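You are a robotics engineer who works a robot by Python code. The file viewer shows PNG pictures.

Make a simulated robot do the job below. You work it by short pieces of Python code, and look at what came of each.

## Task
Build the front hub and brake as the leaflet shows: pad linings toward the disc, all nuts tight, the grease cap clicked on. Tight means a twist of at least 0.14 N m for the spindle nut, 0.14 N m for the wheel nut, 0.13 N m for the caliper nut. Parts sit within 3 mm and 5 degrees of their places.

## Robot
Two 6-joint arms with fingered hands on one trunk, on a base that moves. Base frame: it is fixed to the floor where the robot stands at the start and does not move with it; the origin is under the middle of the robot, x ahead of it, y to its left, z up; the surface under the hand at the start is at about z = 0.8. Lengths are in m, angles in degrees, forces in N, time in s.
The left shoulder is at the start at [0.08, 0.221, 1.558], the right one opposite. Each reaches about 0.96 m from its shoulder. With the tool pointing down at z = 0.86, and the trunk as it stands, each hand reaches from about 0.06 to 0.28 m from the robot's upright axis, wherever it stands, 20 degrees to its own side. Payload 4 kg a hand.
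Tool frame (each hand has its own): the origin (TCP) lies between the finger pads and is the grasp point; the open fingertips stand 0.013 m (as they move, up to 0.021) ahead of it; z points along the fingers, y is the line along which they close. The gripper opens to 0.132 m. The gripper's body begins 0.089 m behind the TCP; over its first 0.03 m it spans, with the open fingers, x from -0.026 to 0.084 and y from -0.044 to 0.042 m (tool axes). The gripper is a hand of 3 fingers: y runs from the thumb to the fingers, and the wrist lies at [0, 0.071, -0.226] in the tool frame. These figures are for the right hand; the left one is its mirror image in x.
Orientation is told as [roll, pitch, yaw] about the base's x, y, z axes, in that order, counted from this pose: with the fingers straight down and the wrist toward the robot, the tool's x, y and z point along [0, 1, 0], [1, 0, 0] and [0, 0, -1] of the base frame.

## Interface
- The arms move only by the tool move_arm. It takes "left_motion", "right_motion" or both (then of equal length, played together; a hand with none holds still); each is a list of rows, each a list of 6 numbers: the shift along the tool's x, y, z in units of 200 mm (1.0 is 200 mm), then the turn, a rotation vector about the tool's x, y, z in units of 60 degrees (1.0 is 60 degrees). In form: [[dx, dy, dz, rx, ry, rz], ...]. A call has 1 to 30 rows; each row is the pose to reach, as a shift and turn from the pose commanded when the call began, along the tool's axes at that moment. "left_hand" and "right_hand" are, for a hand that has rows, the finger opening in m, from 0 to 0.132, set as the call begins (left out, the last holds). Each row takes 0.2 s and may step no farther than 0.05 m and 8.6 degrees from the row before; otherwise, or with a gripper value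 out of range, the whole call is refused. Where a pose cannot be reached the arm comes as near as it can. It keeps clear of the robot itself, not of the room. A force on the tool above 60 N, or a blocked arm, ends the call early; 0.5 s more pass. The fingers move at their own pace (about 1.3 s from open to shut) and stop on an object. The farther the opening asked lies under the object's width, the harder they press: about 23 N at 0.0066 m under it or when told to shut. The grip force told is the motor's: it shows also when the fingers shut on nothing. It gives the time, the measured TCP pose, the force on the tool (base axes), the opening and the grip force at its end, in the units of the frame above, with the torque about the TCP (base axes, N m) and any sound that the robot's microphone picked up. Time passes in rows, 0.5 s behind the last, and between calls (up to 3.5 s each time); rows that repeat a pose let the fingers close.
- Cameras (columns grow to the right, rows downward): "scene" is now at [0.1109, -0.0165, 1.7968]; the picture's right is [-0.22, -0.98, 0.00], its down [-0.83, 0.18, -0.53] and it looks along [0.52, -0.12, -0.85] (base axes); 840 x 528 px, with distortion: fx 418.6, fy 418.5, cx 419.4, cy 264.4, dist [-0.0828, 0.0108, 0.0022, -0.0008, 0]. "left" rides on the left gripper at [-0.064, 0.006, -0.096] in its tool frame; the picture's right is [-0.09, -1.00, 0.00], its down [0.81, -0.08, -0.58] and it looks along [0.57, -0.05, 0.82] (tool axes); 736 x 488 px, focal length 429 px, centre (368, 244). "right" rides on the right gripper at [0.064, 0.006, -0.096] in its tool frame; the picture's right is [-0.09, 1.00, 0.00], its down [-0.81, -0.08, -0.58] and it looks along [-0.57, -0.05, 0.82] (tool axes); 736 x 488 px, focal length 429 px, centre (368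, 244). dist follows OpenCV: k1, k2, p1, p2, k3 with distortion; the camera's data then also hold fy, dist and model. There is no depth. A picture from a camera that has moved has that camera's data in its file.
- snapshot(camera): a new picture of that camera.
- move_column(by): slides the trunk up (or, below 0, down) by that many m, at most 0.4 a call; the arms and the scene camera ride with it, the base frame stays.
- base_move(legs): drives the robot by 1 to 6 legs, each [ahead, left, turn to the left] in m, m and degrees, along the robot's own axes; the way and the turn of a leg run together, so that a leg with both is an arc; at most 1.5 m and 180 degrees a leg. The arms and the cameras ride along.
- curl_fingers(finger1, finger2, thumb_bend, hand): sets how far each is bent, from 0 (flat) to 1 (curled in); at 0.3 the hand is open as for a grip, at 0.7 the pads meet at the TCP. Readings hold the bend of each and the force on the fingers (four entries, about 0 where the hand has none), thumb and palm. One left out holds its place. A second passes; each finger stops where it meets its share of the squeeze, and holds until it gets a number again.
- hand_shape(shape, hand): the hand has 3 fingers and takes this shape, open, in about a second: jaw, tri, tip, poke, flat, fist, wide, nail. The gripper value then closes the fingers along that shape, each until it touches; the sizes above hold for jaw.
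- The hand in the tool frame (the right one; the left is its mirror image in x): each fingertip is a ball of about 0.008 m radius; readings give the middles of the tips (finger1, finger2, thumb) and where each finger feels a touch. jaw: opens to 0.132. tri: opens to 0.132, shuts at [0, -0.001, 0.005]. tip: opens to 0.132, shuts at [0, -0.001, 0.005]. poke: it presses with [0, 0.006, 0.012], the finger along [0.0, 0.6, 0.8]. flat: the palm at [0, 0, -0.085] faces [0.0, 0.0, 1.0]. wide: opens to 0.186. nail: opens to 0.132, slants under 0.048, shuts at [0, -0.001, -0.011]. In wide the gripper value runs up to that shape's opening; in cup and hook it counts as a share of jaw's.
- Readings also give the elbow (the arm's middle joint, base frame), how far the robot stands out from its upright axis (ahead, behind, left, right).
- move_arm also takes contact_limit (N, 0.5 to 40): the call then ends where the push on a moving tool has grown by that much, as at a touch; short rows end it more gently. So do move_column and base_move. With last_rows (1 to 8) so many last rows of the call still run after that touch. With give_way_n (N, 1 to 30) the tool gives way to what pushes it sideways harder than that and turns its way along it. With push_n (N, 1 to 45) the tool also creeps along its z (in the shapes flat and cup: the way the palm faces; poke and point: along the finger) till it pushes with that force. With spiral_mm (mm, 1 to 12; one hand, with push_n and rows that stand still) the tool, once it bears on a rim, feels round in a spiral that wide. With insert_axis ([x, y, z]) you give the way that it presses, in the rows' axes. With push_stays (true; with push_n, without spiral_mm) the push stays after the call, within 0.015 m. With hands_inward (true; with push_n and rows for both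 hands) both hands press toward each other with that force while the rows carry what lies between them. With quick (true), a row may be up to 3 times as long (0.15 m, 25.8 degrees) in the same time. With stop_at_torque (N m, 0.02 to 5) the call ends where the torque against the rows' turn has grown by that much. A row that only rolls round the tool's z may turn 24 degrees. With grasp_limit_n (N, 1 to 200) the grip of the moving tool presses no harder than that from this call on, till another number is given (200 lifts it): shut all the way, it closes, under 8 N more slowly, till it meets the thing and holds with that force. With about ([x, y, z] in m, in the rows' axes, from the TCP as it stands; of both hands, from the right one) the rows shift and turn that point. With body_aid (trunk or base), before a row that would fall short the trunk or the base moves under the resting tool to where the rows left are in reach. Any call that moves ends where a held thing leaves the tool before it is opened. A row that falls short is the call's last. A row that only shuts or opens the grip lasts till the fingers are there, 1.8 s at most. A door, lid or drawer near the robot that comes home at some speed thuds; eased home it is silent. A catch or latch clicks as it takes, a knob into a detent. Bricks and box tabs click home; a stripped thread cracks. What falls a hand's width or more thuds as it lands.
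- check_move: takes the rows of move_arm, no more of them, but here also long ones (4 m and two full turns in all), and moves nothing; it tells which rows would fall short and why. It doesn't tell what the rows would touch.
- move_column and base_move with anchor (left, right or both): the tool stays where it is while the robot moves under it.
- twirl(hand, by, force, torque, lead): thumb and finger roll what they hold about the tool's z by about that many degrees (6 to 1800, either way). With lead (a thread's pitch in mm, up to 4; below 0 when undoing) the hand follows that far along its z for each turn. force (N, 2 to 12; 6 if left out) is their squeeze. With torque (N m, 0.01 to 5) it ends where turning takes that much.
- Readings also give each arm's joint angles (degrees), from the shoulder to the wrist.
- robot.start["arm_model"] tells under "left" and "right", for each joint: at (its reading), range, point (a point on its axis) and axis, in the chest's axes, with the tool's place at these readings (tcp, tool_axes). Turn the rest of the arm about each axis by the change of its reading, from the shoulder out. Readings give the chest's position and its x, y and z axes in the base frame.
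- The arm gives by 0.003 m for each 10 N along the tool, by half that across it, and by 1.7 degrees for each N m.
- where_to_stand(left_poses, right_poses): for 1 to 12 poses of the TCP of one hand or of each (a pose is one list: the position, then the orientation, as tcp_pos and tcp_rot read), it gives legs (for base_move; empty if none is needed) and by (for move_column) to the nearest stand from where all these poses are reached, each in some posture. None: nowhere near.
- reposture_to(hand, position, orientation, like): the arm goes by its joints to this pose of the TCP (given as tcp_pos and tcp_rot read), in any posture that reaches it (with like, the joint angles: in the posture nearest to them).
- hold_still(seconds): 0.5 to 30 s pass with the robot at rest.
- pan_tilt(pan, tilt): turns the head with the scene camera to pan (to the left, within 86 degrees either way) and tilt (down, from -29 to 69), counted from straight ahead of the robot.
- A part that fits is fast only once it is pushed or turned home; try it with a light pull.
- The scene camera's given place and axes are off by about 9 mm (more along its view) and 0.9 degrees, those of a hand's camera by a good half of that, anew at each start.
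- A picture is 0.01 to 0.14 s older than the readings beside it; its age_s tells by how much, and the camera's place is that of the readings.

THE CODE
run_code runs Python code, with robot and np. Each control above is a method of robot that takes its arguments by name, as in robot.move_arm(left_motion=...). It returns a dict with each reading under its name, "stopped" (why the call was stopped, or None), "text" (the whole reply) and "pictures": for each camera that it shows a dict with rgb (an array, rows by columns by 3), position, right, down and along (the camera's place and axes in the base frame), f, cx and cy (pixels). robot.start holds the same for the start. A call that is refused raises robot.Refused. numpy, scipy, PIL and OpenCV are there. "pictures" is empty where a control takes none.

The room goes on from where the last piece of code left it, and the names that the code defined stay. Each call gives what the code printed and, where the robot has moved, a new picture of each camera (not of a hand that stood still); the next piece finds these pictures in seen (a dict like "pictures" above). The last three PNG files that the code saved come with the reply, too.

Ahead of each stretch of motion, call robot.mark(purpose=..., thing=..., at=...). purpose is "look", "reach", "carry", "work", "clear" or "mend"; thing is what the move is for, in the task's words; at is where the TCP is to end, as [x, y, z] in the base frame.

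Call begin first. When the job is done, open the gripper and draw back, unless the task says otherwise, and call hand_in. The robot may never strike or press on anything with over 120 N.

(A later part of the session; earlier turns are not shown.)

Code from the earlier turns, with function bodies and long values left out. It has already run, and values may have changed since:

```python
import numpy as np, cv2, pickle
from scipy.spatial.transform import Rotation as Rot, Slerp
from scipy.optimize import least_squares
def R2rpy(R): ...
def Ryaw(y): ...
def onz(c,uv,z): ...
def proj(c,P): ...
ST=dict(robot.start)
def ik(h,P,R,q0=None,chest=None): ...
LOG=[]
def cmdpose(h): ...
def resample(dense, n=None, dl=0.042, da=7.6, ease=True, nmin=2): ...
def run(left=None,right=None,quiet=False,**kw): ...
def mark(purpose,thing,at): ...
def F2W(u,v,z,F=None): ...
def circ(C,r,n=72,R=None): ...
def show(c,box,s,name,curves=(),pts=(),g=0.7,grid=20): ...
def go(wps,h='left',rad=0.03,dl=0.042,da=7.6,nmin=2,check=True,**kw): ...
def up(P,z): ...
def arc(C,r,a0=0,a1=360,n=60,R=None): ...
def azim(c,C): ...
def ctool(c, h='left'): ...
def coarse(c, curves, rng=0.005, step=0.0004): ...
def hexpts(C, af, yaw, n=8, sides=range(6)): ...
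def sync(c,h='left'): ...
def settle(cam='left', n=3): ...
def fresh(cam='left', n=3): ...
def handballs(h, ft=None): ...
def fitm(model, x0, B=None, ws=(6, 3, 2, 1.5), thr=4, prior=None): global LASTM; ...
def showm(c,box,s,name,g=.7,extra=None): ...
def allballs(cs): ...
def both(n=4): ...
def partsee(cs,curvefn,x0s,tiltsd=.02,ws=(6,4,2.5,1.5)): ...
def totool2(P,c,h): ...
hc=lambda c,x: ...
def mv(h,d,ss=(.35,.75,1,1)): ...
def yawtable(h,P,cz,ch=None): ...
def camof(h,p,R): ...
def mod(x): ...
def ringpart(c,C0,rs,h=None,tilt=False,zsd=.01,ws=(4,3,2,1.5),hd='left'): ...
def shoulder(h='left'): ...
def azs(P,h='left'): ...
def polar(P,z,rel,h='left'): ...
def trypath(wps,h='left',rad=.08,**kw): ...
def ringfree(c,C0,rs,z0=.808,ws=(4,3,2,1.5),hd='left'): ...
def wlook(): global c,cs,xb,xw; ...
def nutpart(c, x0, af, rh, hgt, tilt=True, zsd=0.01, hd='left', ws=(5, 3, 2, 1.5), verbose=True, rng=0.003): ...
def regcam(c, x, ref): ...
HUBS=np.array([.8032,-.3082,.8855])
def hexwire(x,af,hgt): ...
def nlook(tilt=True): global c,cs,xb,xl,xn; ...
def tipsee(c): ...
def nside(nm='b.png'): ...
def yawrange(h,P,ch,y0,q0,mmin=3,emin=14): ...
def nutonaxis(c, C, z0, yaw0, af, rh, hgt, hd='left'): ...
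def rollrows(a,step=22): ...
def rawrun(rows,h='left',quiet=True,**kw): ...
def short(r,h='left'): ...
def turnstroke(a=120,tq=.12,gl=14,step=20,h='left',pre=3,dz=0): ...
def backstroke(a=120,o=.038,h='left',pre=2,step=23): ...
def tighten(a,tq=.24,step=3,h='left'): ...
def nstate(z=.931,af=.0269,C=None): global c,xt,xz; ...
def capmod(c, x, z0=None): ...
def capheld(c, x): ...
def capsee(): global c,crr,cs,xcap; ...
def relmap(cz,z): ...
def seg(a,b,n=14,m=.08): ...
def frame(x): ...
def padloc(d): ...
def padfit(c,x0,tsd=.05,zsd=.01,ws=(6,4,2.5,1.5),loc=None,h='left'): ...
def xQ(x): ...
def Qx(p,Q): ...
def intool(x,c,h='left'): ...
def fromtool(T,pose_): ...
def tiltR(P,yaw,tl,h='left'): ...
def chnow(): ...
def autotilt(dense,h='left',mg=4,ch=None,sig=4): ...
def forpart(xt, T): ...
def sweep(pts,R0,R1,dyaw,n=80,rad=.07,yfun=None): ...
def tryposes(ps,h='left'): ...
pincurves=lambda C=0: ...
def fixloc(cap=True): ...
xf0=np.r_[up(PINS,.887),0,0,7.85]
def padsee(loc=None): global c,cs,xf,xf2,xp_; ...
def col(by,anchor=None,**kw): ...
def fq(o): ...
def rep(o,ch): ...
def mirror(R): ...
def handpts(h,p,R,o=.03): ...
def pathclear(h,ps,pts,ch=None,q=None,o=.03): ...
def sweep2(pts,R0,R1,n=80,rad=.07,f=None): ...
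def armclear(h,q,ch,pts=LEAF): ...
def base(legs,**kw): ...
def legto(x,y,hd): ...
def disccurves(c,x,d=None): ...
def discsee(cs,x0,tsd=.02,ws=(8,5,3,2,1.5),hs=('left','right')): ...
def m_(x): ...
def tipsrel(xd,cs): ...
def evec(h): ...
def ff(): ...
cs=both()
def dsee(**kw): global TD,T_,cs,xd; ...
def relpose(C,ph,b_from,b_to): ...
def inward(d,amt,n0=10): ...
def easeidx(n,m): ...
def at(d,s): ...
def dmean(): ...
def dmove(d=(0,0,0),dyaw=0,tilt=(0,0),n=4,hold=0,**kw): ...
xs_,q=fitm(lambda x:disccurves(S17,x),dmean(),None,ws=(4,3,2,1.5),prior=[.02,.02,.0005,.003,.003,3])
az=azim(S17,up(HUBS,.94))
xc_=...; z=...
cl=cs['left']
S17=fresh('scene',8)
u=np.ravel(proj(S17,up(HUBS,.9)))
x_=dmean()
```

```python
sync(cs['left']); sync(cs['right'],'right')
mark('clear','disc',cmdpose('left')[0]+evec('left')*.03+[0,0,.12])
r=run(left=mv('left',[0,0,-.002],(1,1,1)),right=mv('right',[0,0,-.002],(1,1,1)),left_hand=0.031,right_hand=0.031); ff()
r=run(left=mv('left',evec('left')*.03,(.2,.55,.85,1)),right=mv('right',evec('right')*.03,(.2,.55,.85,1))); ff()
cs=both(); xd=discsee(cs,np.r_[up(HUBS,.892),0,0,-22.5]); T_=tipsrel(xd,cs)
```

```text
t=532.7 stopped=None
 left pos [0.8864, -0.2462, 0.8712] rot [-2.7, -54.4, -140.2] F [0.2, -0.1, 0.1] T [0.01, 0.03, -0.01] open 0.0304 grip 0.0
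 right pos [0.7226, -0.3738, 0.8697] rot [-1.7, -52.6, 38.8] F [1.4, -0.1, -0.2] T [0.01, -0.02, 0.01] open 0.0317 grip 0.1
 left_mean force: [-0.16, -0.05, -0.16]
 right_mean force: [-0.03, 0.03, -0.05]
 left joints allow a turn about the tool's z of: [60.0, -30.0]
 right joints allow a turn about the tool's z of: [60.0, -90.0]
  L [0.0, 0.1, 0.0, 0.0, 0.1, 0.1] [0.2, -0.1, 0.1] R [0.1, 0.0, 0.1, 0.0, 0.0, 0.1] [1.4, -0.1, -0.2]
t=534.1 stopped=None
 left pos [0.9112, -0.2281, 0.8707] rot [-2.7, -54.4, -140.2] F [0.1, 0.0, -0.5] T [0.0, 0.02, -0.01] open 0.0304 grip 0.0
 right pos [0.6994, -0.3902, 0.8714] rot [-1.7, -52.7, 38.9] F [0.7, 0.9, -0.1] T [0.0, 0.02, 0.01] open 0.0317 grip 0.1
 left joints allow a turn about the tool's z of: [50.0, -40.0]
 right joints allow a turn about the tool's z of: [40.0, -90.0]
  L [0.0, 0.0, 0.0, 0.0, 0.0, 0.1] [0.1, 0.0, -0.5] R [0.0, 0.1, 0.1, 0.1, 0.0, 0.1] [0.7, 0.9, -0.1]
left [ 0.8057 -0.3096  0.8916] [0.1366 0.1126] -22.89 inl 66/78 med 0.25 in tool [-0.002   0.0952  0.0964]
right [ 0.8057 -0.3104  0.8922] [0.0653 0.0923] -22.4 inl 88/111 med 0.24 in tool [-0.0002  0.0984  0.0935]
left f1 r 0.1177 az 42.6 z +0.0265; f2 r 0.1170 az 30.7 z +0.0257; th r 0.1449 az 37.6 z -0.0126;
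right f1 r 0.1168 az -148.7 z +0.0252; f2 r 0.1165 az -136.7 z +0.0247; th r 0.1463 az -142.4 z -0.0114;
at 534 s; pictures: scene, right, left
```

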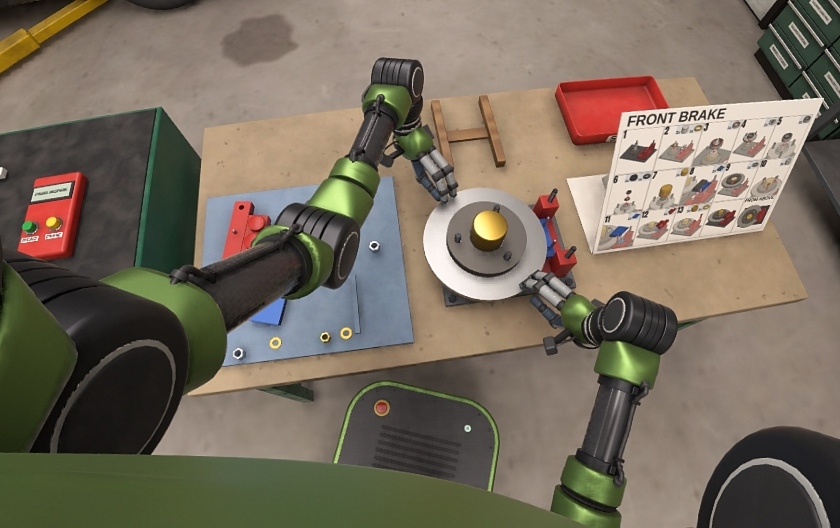

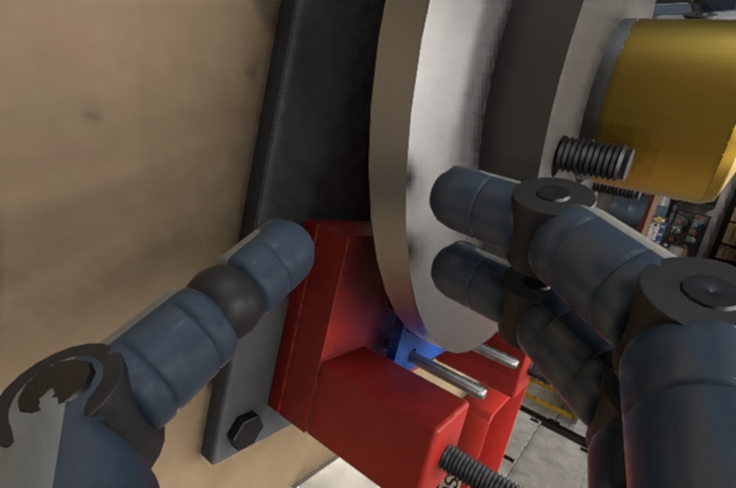

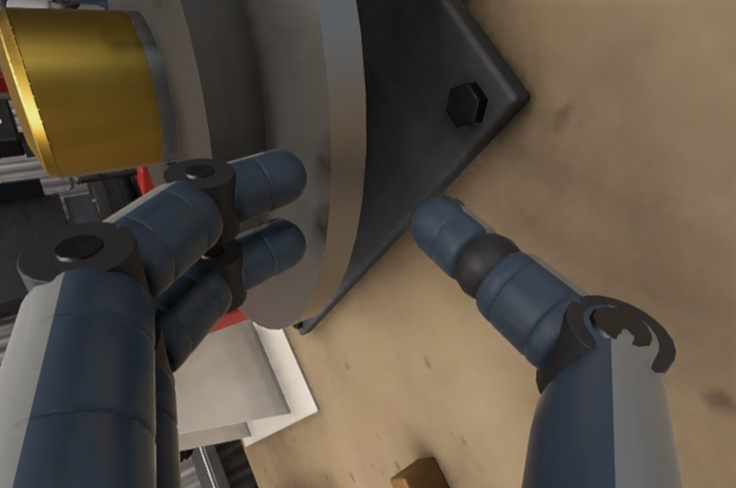

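```python
ch1=chnow(); print(ch1[0],ST['robot x, y, heading'])
HUB2=np.array([.8053,-.3098,.892])
STUD={k:HUB2+.056*np.array([np.cos(np.radians(a)),np.sin(np.radians(a)),0]) for k,a in(('A',97.5),('B',-22.5),('C',-142.5))}
def ytab(h,P,ch,step=10):
    sh=ch[0]+ch[1]@np.array([.074,.2208*(1 if h=='left' else -1),0]); az=np.degrees(np.arctan2(*(np.array(P)-sh)[1::-1])); hd_=np.degrees(np.arctan2(ch[1][1,0],ch[1][0,0])); sg=1 if h=='left' else -1; s=''
    for y in range(-180,180,step):
        rel=(y-az+180)%360-180
        q,e,m=ik(h,np.array(P),Ryaw(y),[sg*(az-hd_),0,0,90,40*np.sin(np.radians(rel))*sg,-80,rel*.9*sg],ch)
        s+='.' if e>1 or m<2 else ('x' if q[1]<-22 and 12<q[0]<62 else ('s' if q[3]<25 else '#'))
    return s+' az %.0f d %.2f'%(az,np.hypot(*(np.array(P)-sh)[:2]))
print(' '*14+''.join(('%-6d'%y) for y in range(-180,180,60)))
for cz in(1.48,1.53,1.58):
    ch=(up(ch1[0],cz),ch1[1]); print(cz)
    for nm,h,P in(('n1','left',(.598,.163,.826)),('n2','left',(.8075,.0854,.826)),('n3','right',(.818,-.0884,.826)),('A','left',up(STUD['A'],.91)),('B','left',up(STUD['B'],.91)),('B','right',up(STUD['B'],.91)),('C','right',up(STUD['C'],.91)),('C','left',up(STUD['C'],.91)),('padO','left',(.70,.10,.822)),('pins','left',F2W(0,-.097,.887))):
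        print('  %-5s %-5s'%(nm,h),ytab(h,P,ch))
# room for the fingers beside the cap
def capgap(beta,o,ztcp):
    # beta: angle between the cap's direction and the fingers' side
    ft=[[.012,o/2+.008,.005],[-.012,o/2+.008,.005],[0,-o/2-.009,.004]]; Bb=handballs('right',ft); b=np.radians(beta)
    X=Bb[:,1]*np.cos(b)+Bb[:,0]*np.sin(b); Y=-Bb[:,1]*np.sin(b)+Bb[:,0]*np.cos(b); Z=ztcp-Bb[:,2]
    dr=np.hypot(X-.056,Y)-.0316; dz=np.maximum(Z-.9385,0); return (np.where(dr>0,np.hypot(dr,dz),dz)-Bb[:,3]).min()
for zt in(.92,.909):
    for o in(.018,.028): print(zt,o,[(b,round(capgap(b,o,zt)*1000,1)) for b in range(60,150,10)])
```

```text
[ 0.3576 -0.161   1.3815] [0.3504, -0.1631, -13.5]
              -180  -120  -60   0     60    120   
1.48
  n1    left  #####.xxxxxxxxxxx............####### az 47 d 0.17
  n2    left  #.############...........########### az 9 d 0.33
  n3    right ###..###########s..........s######## az 35 d 0.54
  A     left  #######...............#########..### az -43 d 0.43
  B     left  ########............###########..### az -44 d 0.53
  B     right ..###########.............########## az 7 d 0.48
  C     right ..##########...............######### az 7 d 0.39
  C     left  ######..............##########..#### az -54 d 0.47
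  padO  left  xx.xxxxx##x###............####xxxxxx az 16 d 0.23
  pins  left  ##########ss...s###############.#### az -53 d 0.55
1.53
  n1    left  #####.xxxxxxxxxxxx##.......######### az 47 d 0.17
  n2    left  #.##############.......############# az 9 d 0.33
  n3    right ###.########s..................s#### az 35 d 0.54
  A     left  ########............############.### az -43 d 0.43
  B     left  ###############################..### az -44 d 0.53
  B     right #.############..........############ az 7 d 0.48
  C     right #.###########.............########## az 7 d 0.39
  C     left  ########..........############..#### az -54 d 0.47
  padO  left  xx.xxxxx########........#######xxxxx az 16 d 0.23
  pins  left  ######s............s###########.#### az -53 d 0.55
1.58
  n1    left  #####.xxxxxxxxx##################### az 47 d 0.17
  n2    left  #.################################## az 9 d 0.33
  n3    right ########s..........................s az 35 d 0.54
  A     left  ###########.......##############.### az -43 d 0.43
  B     left  ########s..........s###########..### az -44 d 0.53
  B     right #.################################## az 7 d 0.48
  C     right #.#############.........############ az 7 d 0.39
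  C     left  ###############################.#### az -54 d 0.47
  padO  left  xxxxxxxx#########################xxx az 16 d 0.23
  pins  left  ###s...................########.#### az -53 d 0.55
0.92 0.018 [(60, np.float64(-4.7)), (70, np.float64(0.1)), (80, np.float64(3.5)), (90, np.float64(6.9)), (100, np.float64(10.5)), (110, np.float64(12.0)), (120, np.float64(7.1)), (130, np.float64(1.7)), (140, np.float64(-3.7))]
0.92 0.028 [(60, np.float64(-4.4)), (70, np.float64(0.4)), (80, np.float64(4.6)), (90, np.float64(8.9)), (100, np.float64(13.3)), (110, np.float64(12.4)), (120, np.float64(7.4)), (130, np.float64(1.5)), (140, np.float64(-4.5))]
0.909 0.018 [(60, np.float64(-4.7)), (70, np.float64(0.1)), (80, np.float64(3.5)), (90, np.float64(6.9)), (100, np.float64(10.5)), (110, np.float64(12.0)), (120, np.float64(7.1)), (130, np.float64(1.0)), (140, np.float64(-5.3))]
0.909 0.028 [(60, np.float64(-4.4)), (70, np.float64(0.4)), (80, np.float64(4.6)), (90, np.float64(8.9)), (100, np.float64(13.3)), (110, np.float64(12.4)), (120, np.float64(7.4)), (130, np.float64(1.2)), (140, np.float64(-5.7))]
at 534 s; pictures: none, as the robot has not moved
```

```python
r=col(.12)
N2=np.array([.8075,.0854,.826])+[.002,-.0015,0]
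p,R=cmdpose('left'); Y2_=-130
dn=sweep2([p,(.88,-.10,.975),up(N2,.93),up(N2,.862)],R,Ryaw(Y2_),rad=.07,f=lambda t:np.interp(t,[0,.85,1],[0,1,1])); dn=autotilt(dn,sig=3); ps=resample(dn)
if tryposes(ps):
    mark('reach','wheel nut',up(N2,.826))
    r=run(left=ps,left_hand=0.036)
    settle(); c=fresh(); u=np.ravel(proj(c,N2)); show(c,(int(u[0])-70,int(u[1])-70,int(u[0])+70,int(u[1])+70),7,'a.png')
```

```text
t=536.2 stopped=None
 left pos [0.9113, -0.2292, 0.9897] rot [-2.7, -54.4, -140.2] F [0.2, 0.5, 0.2] T [0.0, 0.0, 0.0] open 0.0304 grip 0.0
 right pos [0.6985, -0.3905, 0.99] rot [-1.7, -52.7, 38.9] F [0.5, 0.3, 0.2] T [0.02, 0.0, -0.02] open 0.0317 grip 0.1
[0.3578, -0.1623, 1.5029]
tilt max 0, short by 0.0
11 {'err': np.float64(0.0), 'margin': np.float64(10.7), 'jump': np.float64(10.9), 'elbow': 67, 'q': array([  13.,  -15.,    0.,  104.,  -33.,  -65., -121.])} every row is in reach left fingertips at the last pose, as now bent (base frame): [[0.785, 0.074, 0.856], [0.804, 0.059, 0.856], [0.825, 0.103, 0.857]]
t=539.0 stopped=None
 left pos [0.8092, 0.0856, 0.8624] rot [0.3, 0.0, -130.1] F [0.1, 0.0, 0.7] T [-0.01, -0.02, -0.03] open 0.0352 grip 0.1
 left joints allow a turn about the tool's z of: [30.0, -80.0]
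at 539 s; pictures: scene, right, left, a.png
```

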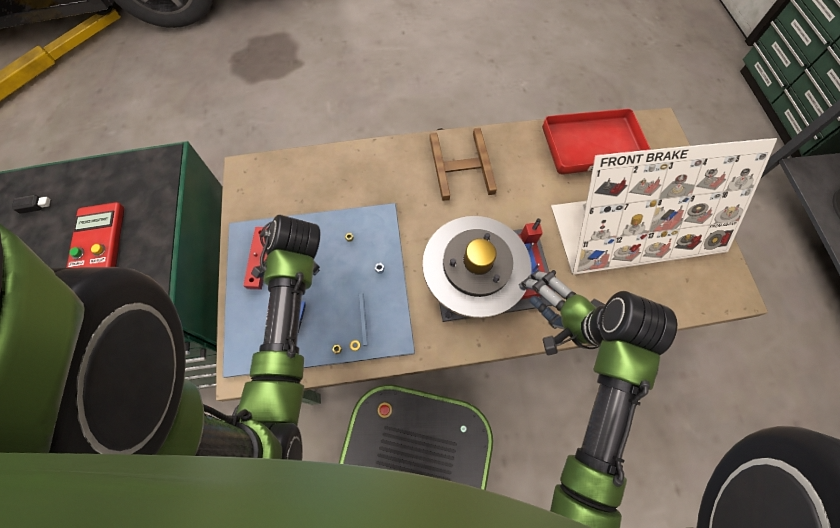

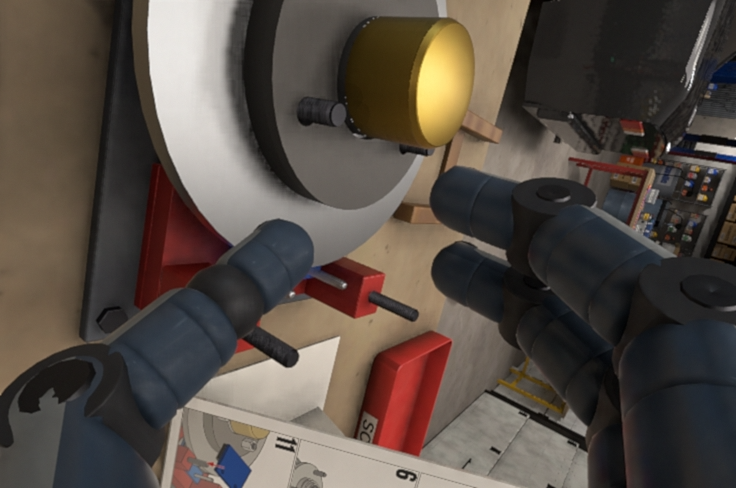

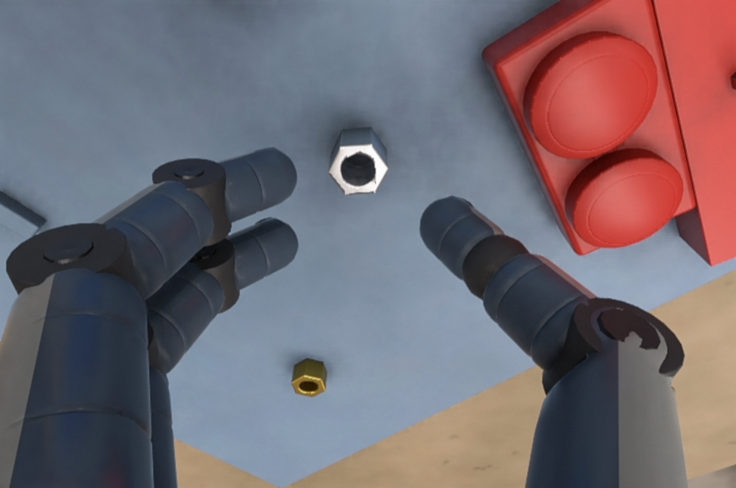

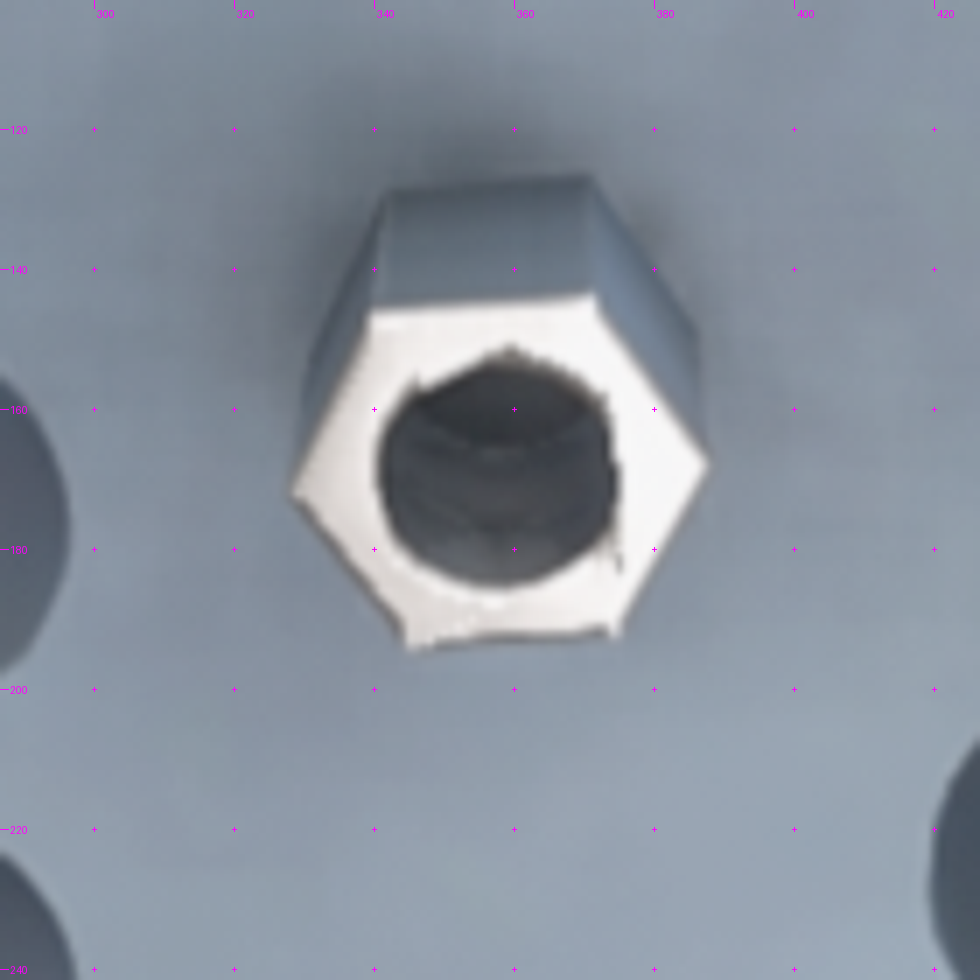

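```python
def hexfree(c,C0,af,rh,y0,z0=.808,h='left'):
    B=allballs({h:c})
    def mod(x):
        C=x[:3]; az=azim(c,C); o=[C+P for P in hexpts([0,0,0],x[4],x[3],10)]+[arc(C,x[5],n=30)]
        for k in range(6):
            if np.cos(np.radians(y0+60*k-az))>.4: o+=[up(C,z0)+P for P in hexpts([0,0,0],x[4],x[3],10,[k])]
        return [(c,P) for P in o]
    x0=np.r_[C0,y0,af,rh]; x0[:2]+=coarse(c,[P for _,P in mod(x0)],.003,.0004)[:2]
    x,q=fitm(mod,x0,B,ws=(4,3,2,1.5)); print(x,q,totool2(x[:3],c,h)); return x
a_=np.ravel(onz(c,(328.3,171.5),.826)); b_=np.ravel(onz(c,(387.7,167.7),.826)); print(a_,b_,np.linalg.norm(a_-b_)); yc=np.degrees(np.arctan2(*(a_-b_)[1::-1])); print(yc)
xw_=hexfree(c,(a_+b_)/2,np.linalg.norm(a_-b_)*.866,.0057,yc+30); showm(c,(300,110,420,220),8,'a.png')
for l in LOG:
    if 300<l['time']<436 and l['left_grip_force']>10: print(l['time'],l['left_opening'],l['left_grip_force'],l['left_tcp_rot'][2],l['left_ft_torque'][2],l.get('left_touch'))
```

```text
[0.8032 0.0758 0.826 ] [0.8141 0.094  0.826 ] 0.021229556877224904
-121.10973443321583
[  0.8089   0.0848   0.8252 -90.9566   0.0183   0.0064] inl 103/110 med 0.17 [0.     0.0008 0.0382]
301.8 0.0223 10.1 -128.4 0.0 [[-0.0091, 0.0144, 0.004], [0.0065, 0.014, 0.0056], [0.0005, -0.0134, 0.0045]]
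303.4 0.0233 12.5 -128.4 0.03 [[-0.0085, 0.0136, 0.0035], [0.007, 0.0143, 0.0039], [-0.0006, -0.0131, 0.0035]]
370.3 0.0221 13.8 139.7 0.06 [[-0.0083, 0.0096, 0.0045], [0.009, 0.0111, 0.0051], [0.003, -0.0151, 0.0041]]
376.7 0.0221 13.5 139.8 -0.01 [[-0.0073, 0.01, 0.0046], [0.0087, 0.0103, 0.0051], [0.0024, -0.0166, 0.0033]]
383.1 0.0215 13.7 139.7 0.03 [[-0.0075, 0.01, 0.0049], [0.0099, 0.0099, 0.0043], [0.002, -0.0153, 0.0026]]
389.6 0.0231 13.9 139.5 0.02 [[-0.0079, 0.0107, 0.0049], [0.0094, 0.0109, 0.0057], [0.0014, -0.0148, 0.0031]]
395.3 0.0219 14.2 139.5 0.04 [[-0.0101, 0.0115, 0.0053], [0.0075, 0.012, 0.0077], [0.0001, -0.0146, 0.0025]]
402.0 0.0201 14.2 139.7 0.02 [[-0.0098, 0.0141, 0.0046], [0.0069, 0.0142, 0.0085], [-0.0005, -0.0127, 0.0045]]
408.4 0.0219 10.1 139.6 0.02 [[-0.0091, 0.0127, 0.0051], [0.0069, 0.013, 0.0056], [-0.0011, -0.0137, 0.0028]]
414.8 0.0236 14.2 139.7 0.08 [[-0.009, 0.0132, 0.0054], [0.0069, 0.0133, 0.0068], [-0.0017, -0.0129, 0.0032]]
420.6 0.0226 13.8 -144.2 -0.04 [[-0.0075, 0.0097, 0.003], [0.009, 0.0134, 0.0053], [0.0021, -0.0113, 0.0023]]
425.6 0.022 23.1 -125.6 0.06 [[-0.0082, 0.0143, 0.0045], [0.0069, 0.0135, 0.0047], [0.0, -0.0121, 0.0041]]
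427.0 0.0228 22.8 -134.7 0.07 [[-0.0068, 0.0149, 0.0105], [0.0114, 0.0145, 0.0055], [0.0009, -0.0119, 0.0028]]
428.0 0.0218 23.0 -143.6 0.17 [[-0.0064, 0.0142, 0.0117], [0.0077, 0.0148, 0.0107], [0.0018, -0.0134, 0.0026]]
429.0 0.0213 23.2 -152.0 0.29 [[-0.0079, 0.0082, 0.0037], [0.0077, 0.0156, 0.0096], [0.0025, -0.0134, 0.0031]]
at 539 s; pictures: a.png
```

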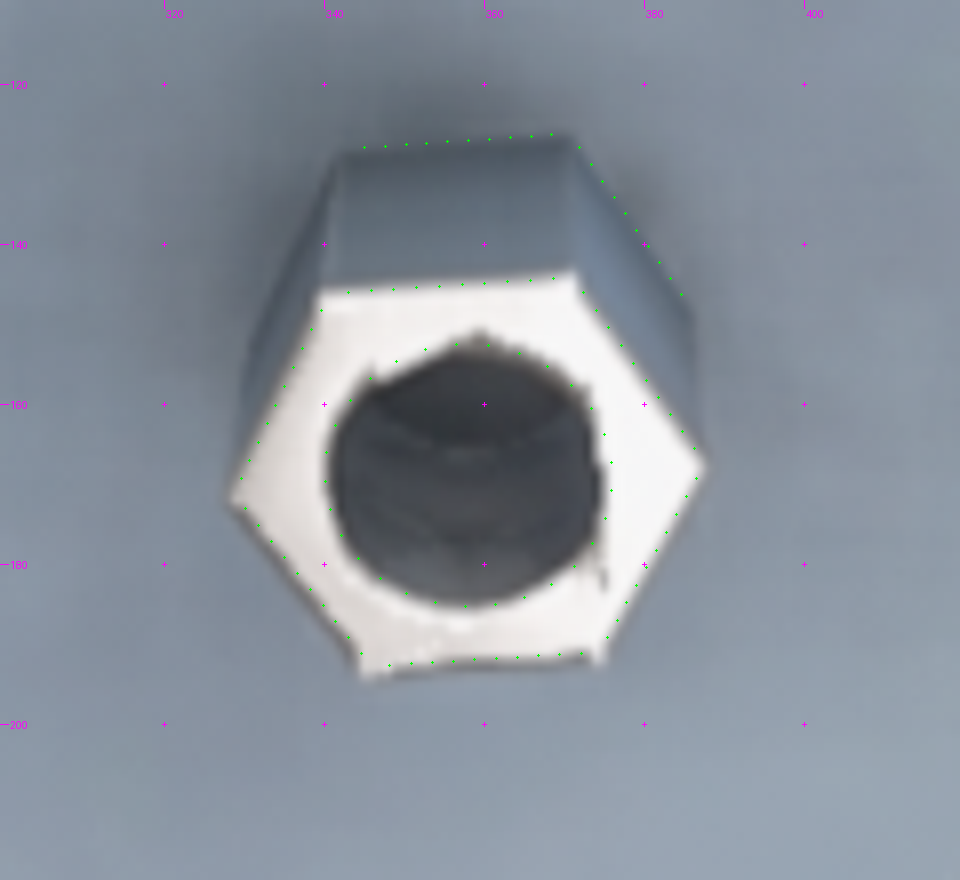

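```python
WAF,WH,WR=.0184,.0172,.0064
sync(c); R=Ryaw(xw_[3]-60); tg=up(xw_[:3],.8243)-R@np.array([0,.0015,0]); p=cmdpose('left')[0]
wps=[(up(tg,.842),R),(tg,R)]
if trypath(wps,rad=.01,dl=.015):
    r=go(wps,rad=.01,dl=.015,left_hand=0.030)
    settle(); c=fresh(); xn=nutpart(c,np.r_[xw_[:3],0,0,xw_[3]],WAF,WR,WH,tilt=False,zsd=.002)
```

```text
6 {'err': 0.0, 'margin': 26.6, 'jump': 7.4, 'elbow': 98, 'q': [17.0, -16.0, 0.0, 98.0, -22.0, -48.0, -144.0]} every row is in reach left fingertips at the last pose, as now bent (base frame): [[0.782, 0.082, 0.817], [0.793, 0.061, 0.817], [0.834, 0.097, 0.818]]
t=541.0 stopped=None
 left pos [0.8091, 0.0863, 0.8223] rot [0.1, 0.2, -151.0] F [0.7, 0.2, 1.3] T [0.04, -0.03, 0.01] open 0.0306 grip 0.0
 left_touch: [-, -, [-0.0008, -0.0261, 0.0147]]
 left joints allow a turn about the tool's z of: [10.0, -110.0]
nut [0.8077 0.0863 0.828 ] [-0. -0.] -90.5 inl 87/120 med 0.35 in tool [-0.0013  0.0007 -0.004 ]
at 541 s; pictures: scene, left
```

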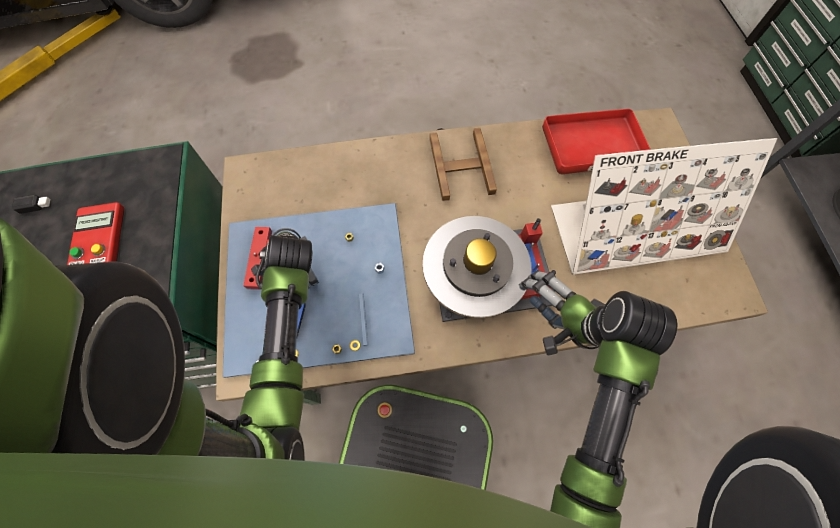

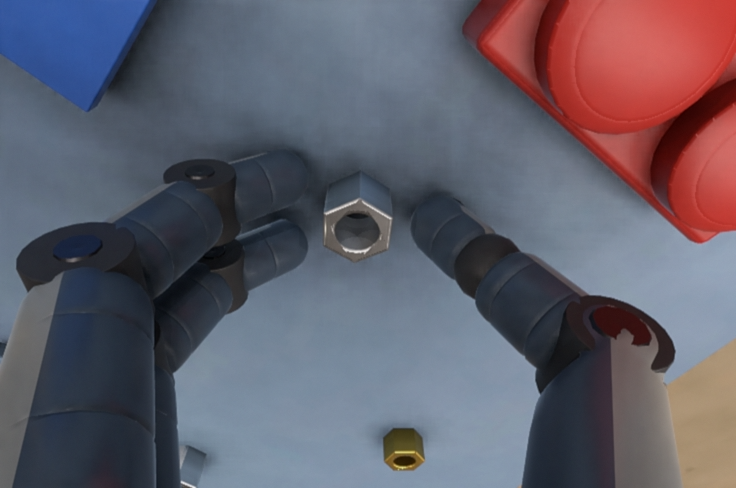

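```python
xw2=hexfree(c,xn[:3]-[0,0,.002],.019,.0064,-91,z0=ctool(c)[0][2]-.0148)
sync(c); p,R=cmdpose('left')
r=run(left=[(p+[0,0,.0015],R)]*4,left_hand=0.0,grasp_limit_n=12); print(ST['left_finger forces'],ST['left_fingertips'])
settle(); c=fresh(); WAF=.019; WH=.0178; xn=nutpart(c,np.r_[xw2[:3],0,0,-91],WAF,WR,WH,tilt=True,zsd=.002); showm(c,(280,140,440,300),6,'a.png')
```

```text
[  0.8082   0.0854   0.8262 -90.9127   0.019    0.0063] inl 100/110 med 0.25 [-0.0002  0.0007 -0.0023]
t=542.4 stopped=None
 left pos [0.8092, 0.0862, 0.8227] rot [0.1, 0.2, -151.0] F [0.5, 0.5, 0.8] T [0.02, 0.04, 0.01] open 0.0123 grip 12.5
 left_mean force: [-0.05, 0.3, 0.42]
 left_touch: [[-0.0068, 0.0118, 0.0049], [0.0066, 0.0106, 0.0035], [0.0005, -0.0053, 0.0031]]
 right_mean force: [-0.14, 0.15, 0.07]
 left joints allow a turn about the tool's z of: [10.0, -110.0]
[6.3, 6.2, 0.0, 0.0, 7.8, 0.1] [[-0.0121, 0.014, 0.0052], [0.012, 0.0142, 0.0037], [0.0001, -0.0111, 0.003]]
nut [0.8052 0.0808 0.8235] [-2.0061 -6.0031] -89.5 inl 53/63 med 0.27 in tool [0.0023 0.0057 0.0008]
at 542 s; pictures: scene, left, a.png
```

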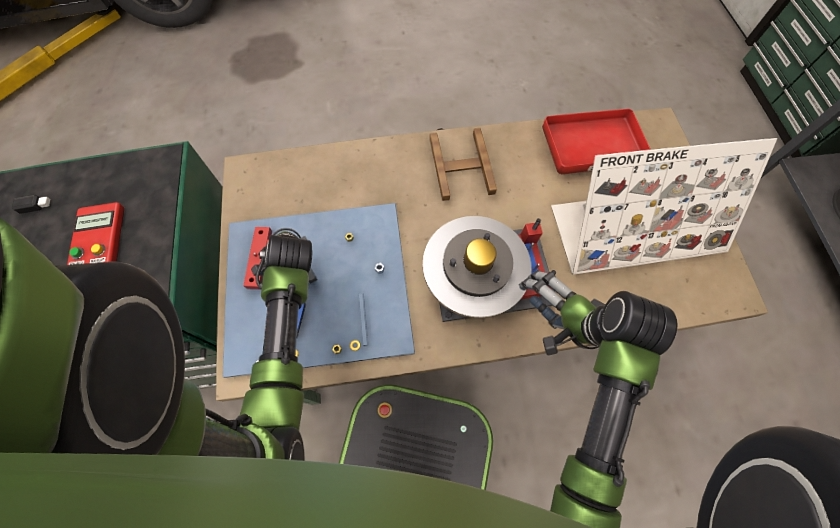

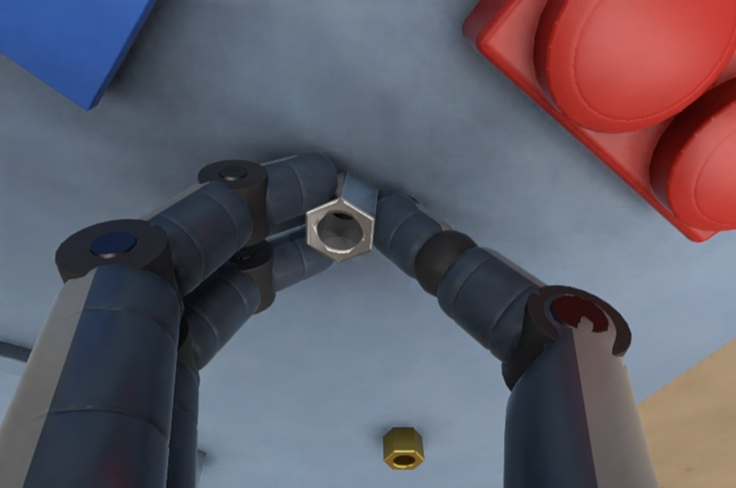

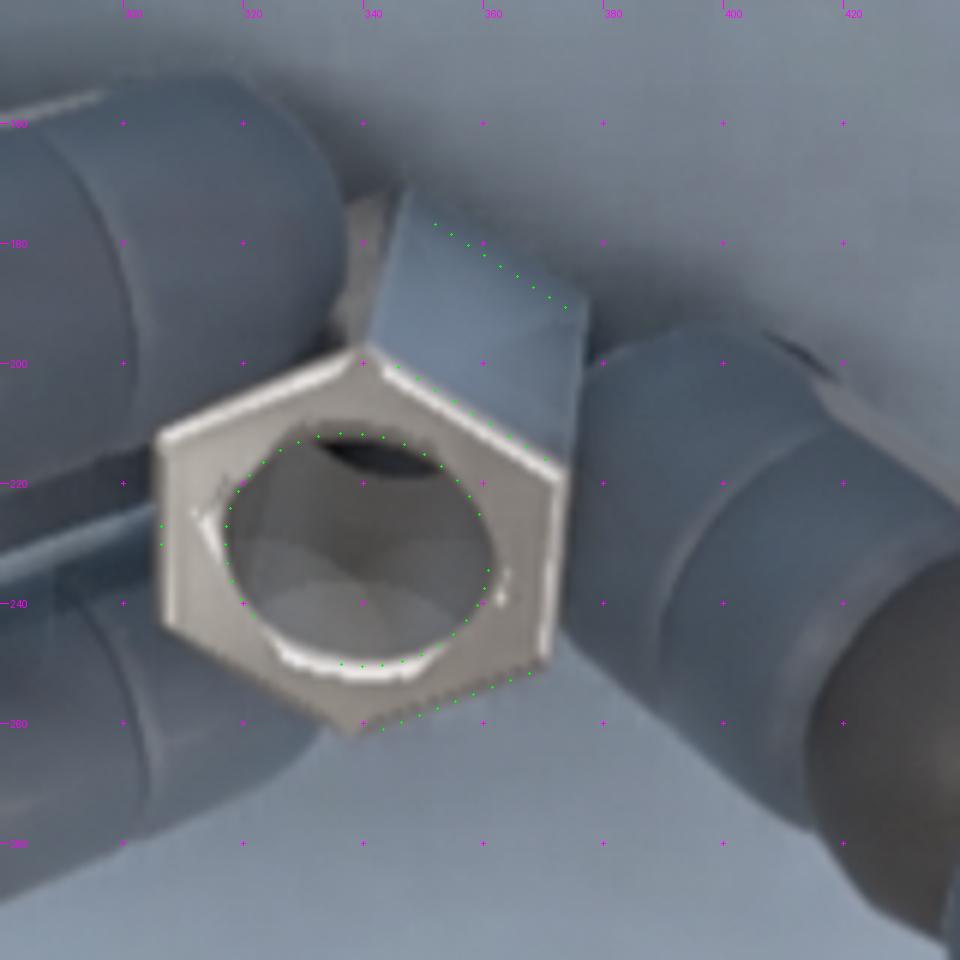

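```python
def hexloc(af,rh,hgt,ks=()):
    return hexpts([0,0,0],af,0,10)+[arc([0,0,0],rh,n=30)]+(hexpts([0,0,-hgt],af,0,10,list(ks)) if len(ks) else [])
def nutheld(c,x0,af,rh,hgt,h='left',tsd=.2,zsd=.003,ws=(5,3,2,1.5)):
    az=azim(c,x0[:3]); ks=[k for k in range(6) if np.cos(np.radians(x0[5]+60*k-az))>.5]; L_=hexloc(af,rh,hgt,ks); Bb=allballs({h:c}).copy(); Bb[:,3]-=.003
    x,q=fitm(lambda x:[(c,frame(x)(P)) for P in L_],x0,Bb,ws=ws,prior=[.01,.01,zsd,tsd,tsd,10]); p,R=ctool(c,h); n=R.T@xQ(x)[:,2]
    print('nut',x[:3],np.degrees(x[3:5]),round(x[5],1),q,'top in tool',totool2(x[:3],c,h),'lean x,y',np.round(np.degrees(n[:2]),1),'yaw rel %.1f'%((x[5]-R2rpy(R)[2]+30)%60-30)); return x
def nutcorners(c,x0,af,hgt,top,bot=()):
    def V(x,z): t=np.radians(30+60*np.arange(6)); return frame(x)(np.c_[np.cos(t),np.sin(t),0*t]*af/np.sqrt(3)+[0,0,z])
    def near(U,pts): return [int(np.argmin(np.linalg.norm(U-U.mean(0)-(np.array(p_)-np.mean(top,0)),axis=1))) for p_ in pts]
    it=near(proj(c,V(x0,0)),top); ib=[it[j] for j,_ in bot]
    f=lambda x:np.r_[(proj(c,V(x,0))[it]-top).ravel(),(proj(c,V(x,-hgt))[ib]-[b for _,b in bot]).ravel() if bot else []]
    s=least_squares(f,x0,x_scale=[.001]*3+[.02,.02,1]); print(np.round(s.fun,1)); return s.x
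x1=nutcorners(c,np.r_[xw2[:3],0,0,-91],WAF,WH,[(340,196.5),(374,218),(371.5,250),(338,262),(306.5,244),(305.5,212)],[(0,(347.5,170)),(1,(377.5,189))])
xn=nutheld(c,x1,WAF,WR,WH); showm(c,(280,140,440,300),6,'a.png')
```

```text
[ 0.1  0.5 -0.2 -0.4 -0.3  0.2  0.3  0.3 -0.1  0.2  0.2 -0.5  0.1 -0.1 -0.1 -0.1]
nut [0.8052 0.0808 0.8235] [-2.1871 -6.5066] -88.6 inl 65/87 med 0.36 top in tool [0.0023 0.0056 0.0008] lean x,y [-5.   4.7] yaw rel 2.3
at 542 s; pictures: a.png
```

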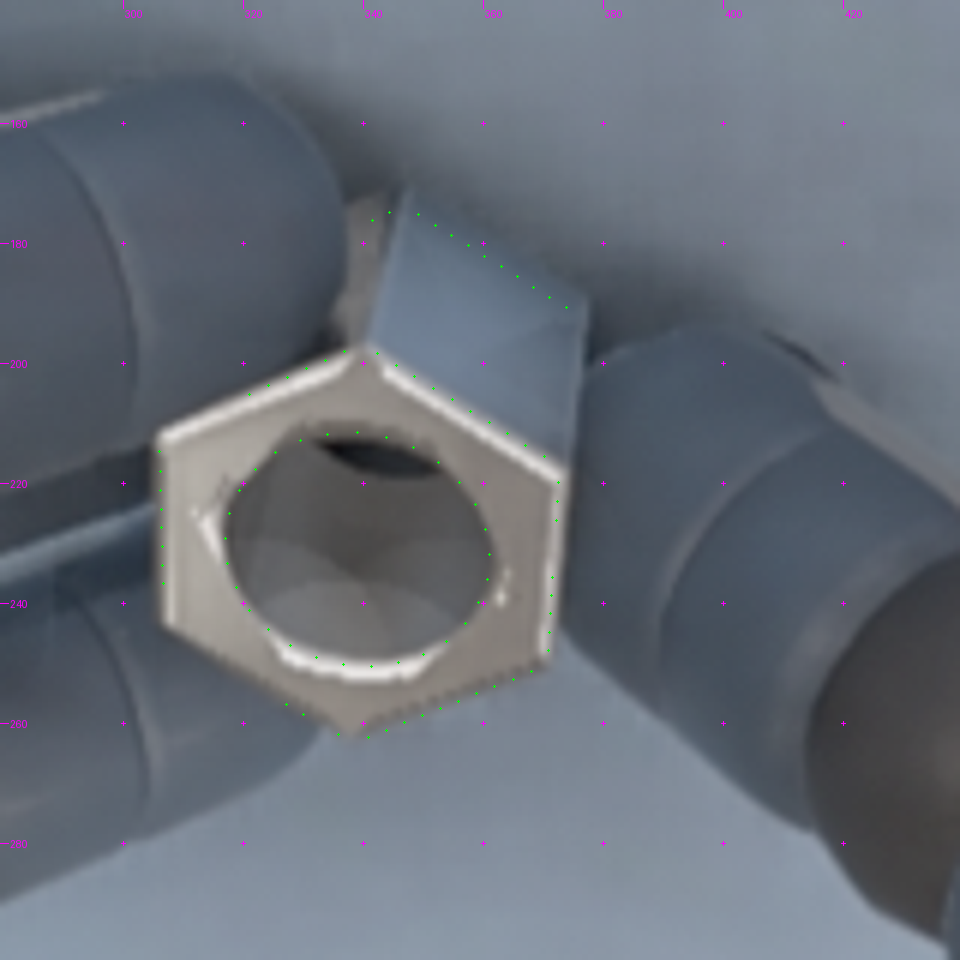

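```python
mark('carry','wheel nut',up(STUD['A'],.92))
r=run(left=mv('left',[0,0,.03],(.15,.5,.85,1)))
settle(); c=fresh(); p,R=ctool(c)
x0=Qx(p+R@np.array([.0005,.0052,-.002]),xQ(np.r_[0,0,0,xn[3:]])); 
xn=nutheld(c,x0,WAF,WR,.0171,zsd=.0002); showm(c,(280,140,440,300),6,'a.png'); print(ST['left_fingertips'],ST['left_touch'])
```

```text
!! off from commanded left [ 0.0013 -0.002  -0.0042] 0.2744187048419208
t=543.7 stopped=None
 left pos [0.8102, 0.0835, 0.8512] rot [0.1, 0.2, -151.0] F [0.0, -0.5, 0.0] T [-0.01, 0.03, 0.01] open 0.0121 grip 12.2
 left_touch: [[-0.0072, 0.0127, 0.0068], [0.0068, 0.0113, 0.006], [-0.0002, -0.0035, 0.0031]]
 left joints allow a turn about the tool's z of: [10.0, -100.0]
nut [0.8043 0.0801 0.8554] [ 3.8254 -7.4861] -88.9 inl 65/82 med 0.26 top in tool [ 0.0008  0.0066 -0.002 ] lean x,y [-0.3  8.3] yaw rel 2.0
[[-0.0125, 0.0138, 0.0043], [0.012, 0.0134, 0.0035], [-0.0007, -0.0097, 0.0029]] [[-0.0072, 0.0127, 0.0068], [0.0068, 0.0113, 0.006], [-0.0002, -0.0035, 0.0031]]
at 544 s; pictures: scene, left, a.png
```

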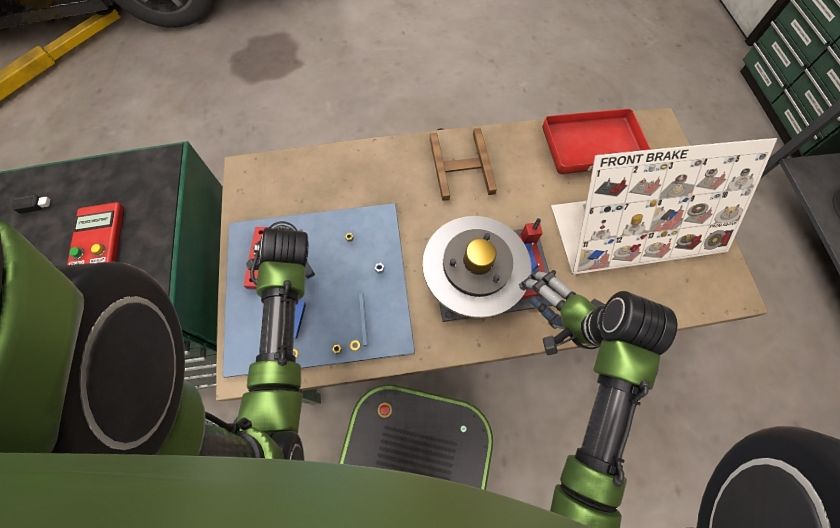

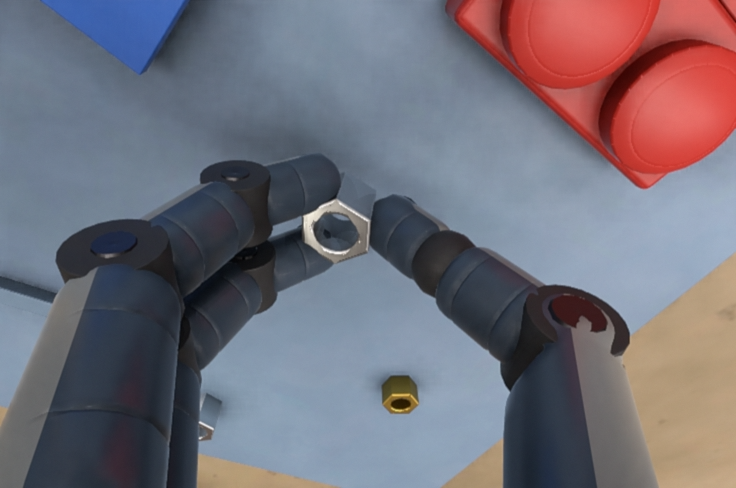

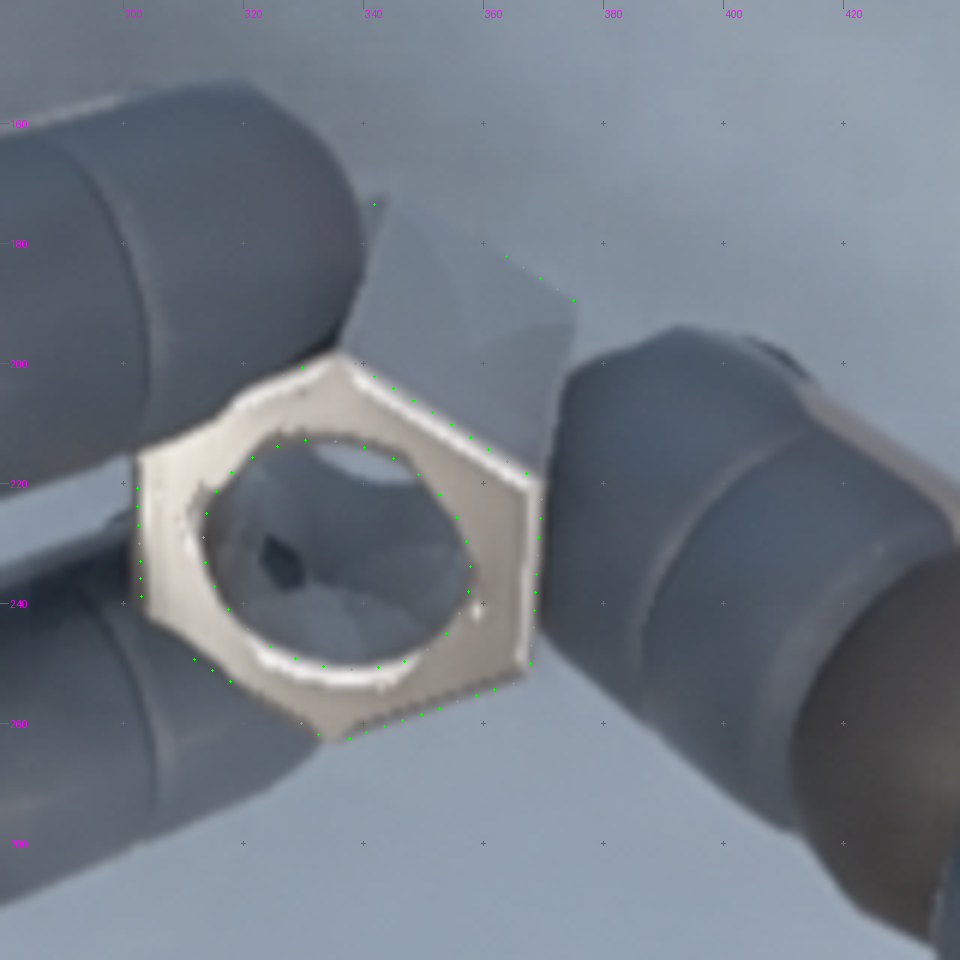

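```python
TN=intool(xn,c); sync(c)
def handfor(T,top,yaw,h='left'):
    # hand pose with the held part upright, its top at 'top', the hand at about this yaw
    R=Ryaw(yaw); n=R@T[1][:,2]; ax=np.cross(n,[0,0,1]); R=Rot.from_rotvec(ax/np.linalg.norm(ax)*np.arcsin(np.linalg.norm(ax))).as_matrix()@R
    return np.array(top)-R@T[0],R
pe,Re=handfor(TN,up(STUD['A'],.912+.0171+.009),-166); p,R=cmdpose('left')
dn=sweep2([p,up(p,.90)+[0,-.03,0],up(pe,.965)+[0,.08,0],up(pe,.96),pe],R,Re,rad=.04); ps=resample(dn,dl=.036)
if tryposes(ps): r=run(left=ps)
def studloc(): return [arc([0,0,0],.005,n=20)]
def hatsee(c,h='left',x0=None,yawsd=2):
    # hat top, cap foot and top, studs
    x0=np.r_[HUB2,0,0,-22.5] if x0 is None else x0; Bb=allballs({h:c}); az=azim(c,x0[:3])-x0[5]
    L_=[arc([0,0,0],.076,az-100,az+100,60),arc([0,0,-.02],.076,az-45,az+45,20),arc([0,0,.0485],.0295,n=40),arc([0,0,.0452],.0316,az-70,az+70,20)]
    x,q=fitm(lambda x:[(c,frame(x)(P)) for P in L_],x0,Bb,ws=(8,5,3,2,1.5),prior=[.01,.01,.003,.002,.002,.01]); print('hat',x[:3],q); return x
settle(); c=fresh(); xn=nutheld(c,fromtool(TN,ctool(c)),WAF,WR,.0171,zsd=.0002); xh=hatsee(c); showm(c,(130,0,600,400),2.2,'a.png')
show(c,(290,120,430,280),6,'b.png',[circ(STUD['A']-HUB2+xh[:3]+[0,0,z],.005) for z in(0,.02)])
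```

```text
12 {'err': np.float64(0.0), 'margin': np.float64(25.5), 'jump': np.float64(6.3), 'elbow': 97, 'q': array([ -32.,    5.,    0.,   97.,  -27.,  -86., -122.])} every row is in reach left fingertips at the last pose, as now bent (base frame): [[0.787, -0.244, 0.933], [0.794, -0.267, 0.933], [0.814, -0.25, 0.93]]
t=547.5 stopped=None
 left pos [0.8035, -0.2534, 0.933] rot [-0.3, -8.2, -166.0] F [0.7, 0.2, 0.2] T [0.0, -0.04, 0.01] open 0.0096 grip 12.1
 left_touch: [[-0.0079, 0.0108, 0.0058], [0.007, 0.0095, 0.0075], [0.0007, -0.0045, 0.004]]
 left joints allow a turn about the tool's z of: [40.0, -50.0]
nut [ 0.7979 -0.2542  0.9385] [12.2411  9.8316] -100.8 inl 48/75 med 0.51 top in tool [ 0.0004  0.0058 -0.0021] lean x,y [13.8  1.4] yaw rel 5.1
hat [ 0.8037 -0.3091  0.8913] inl 66/95 med 0.38
at 548 s; pictures: scene, left, a.png, b.png
```

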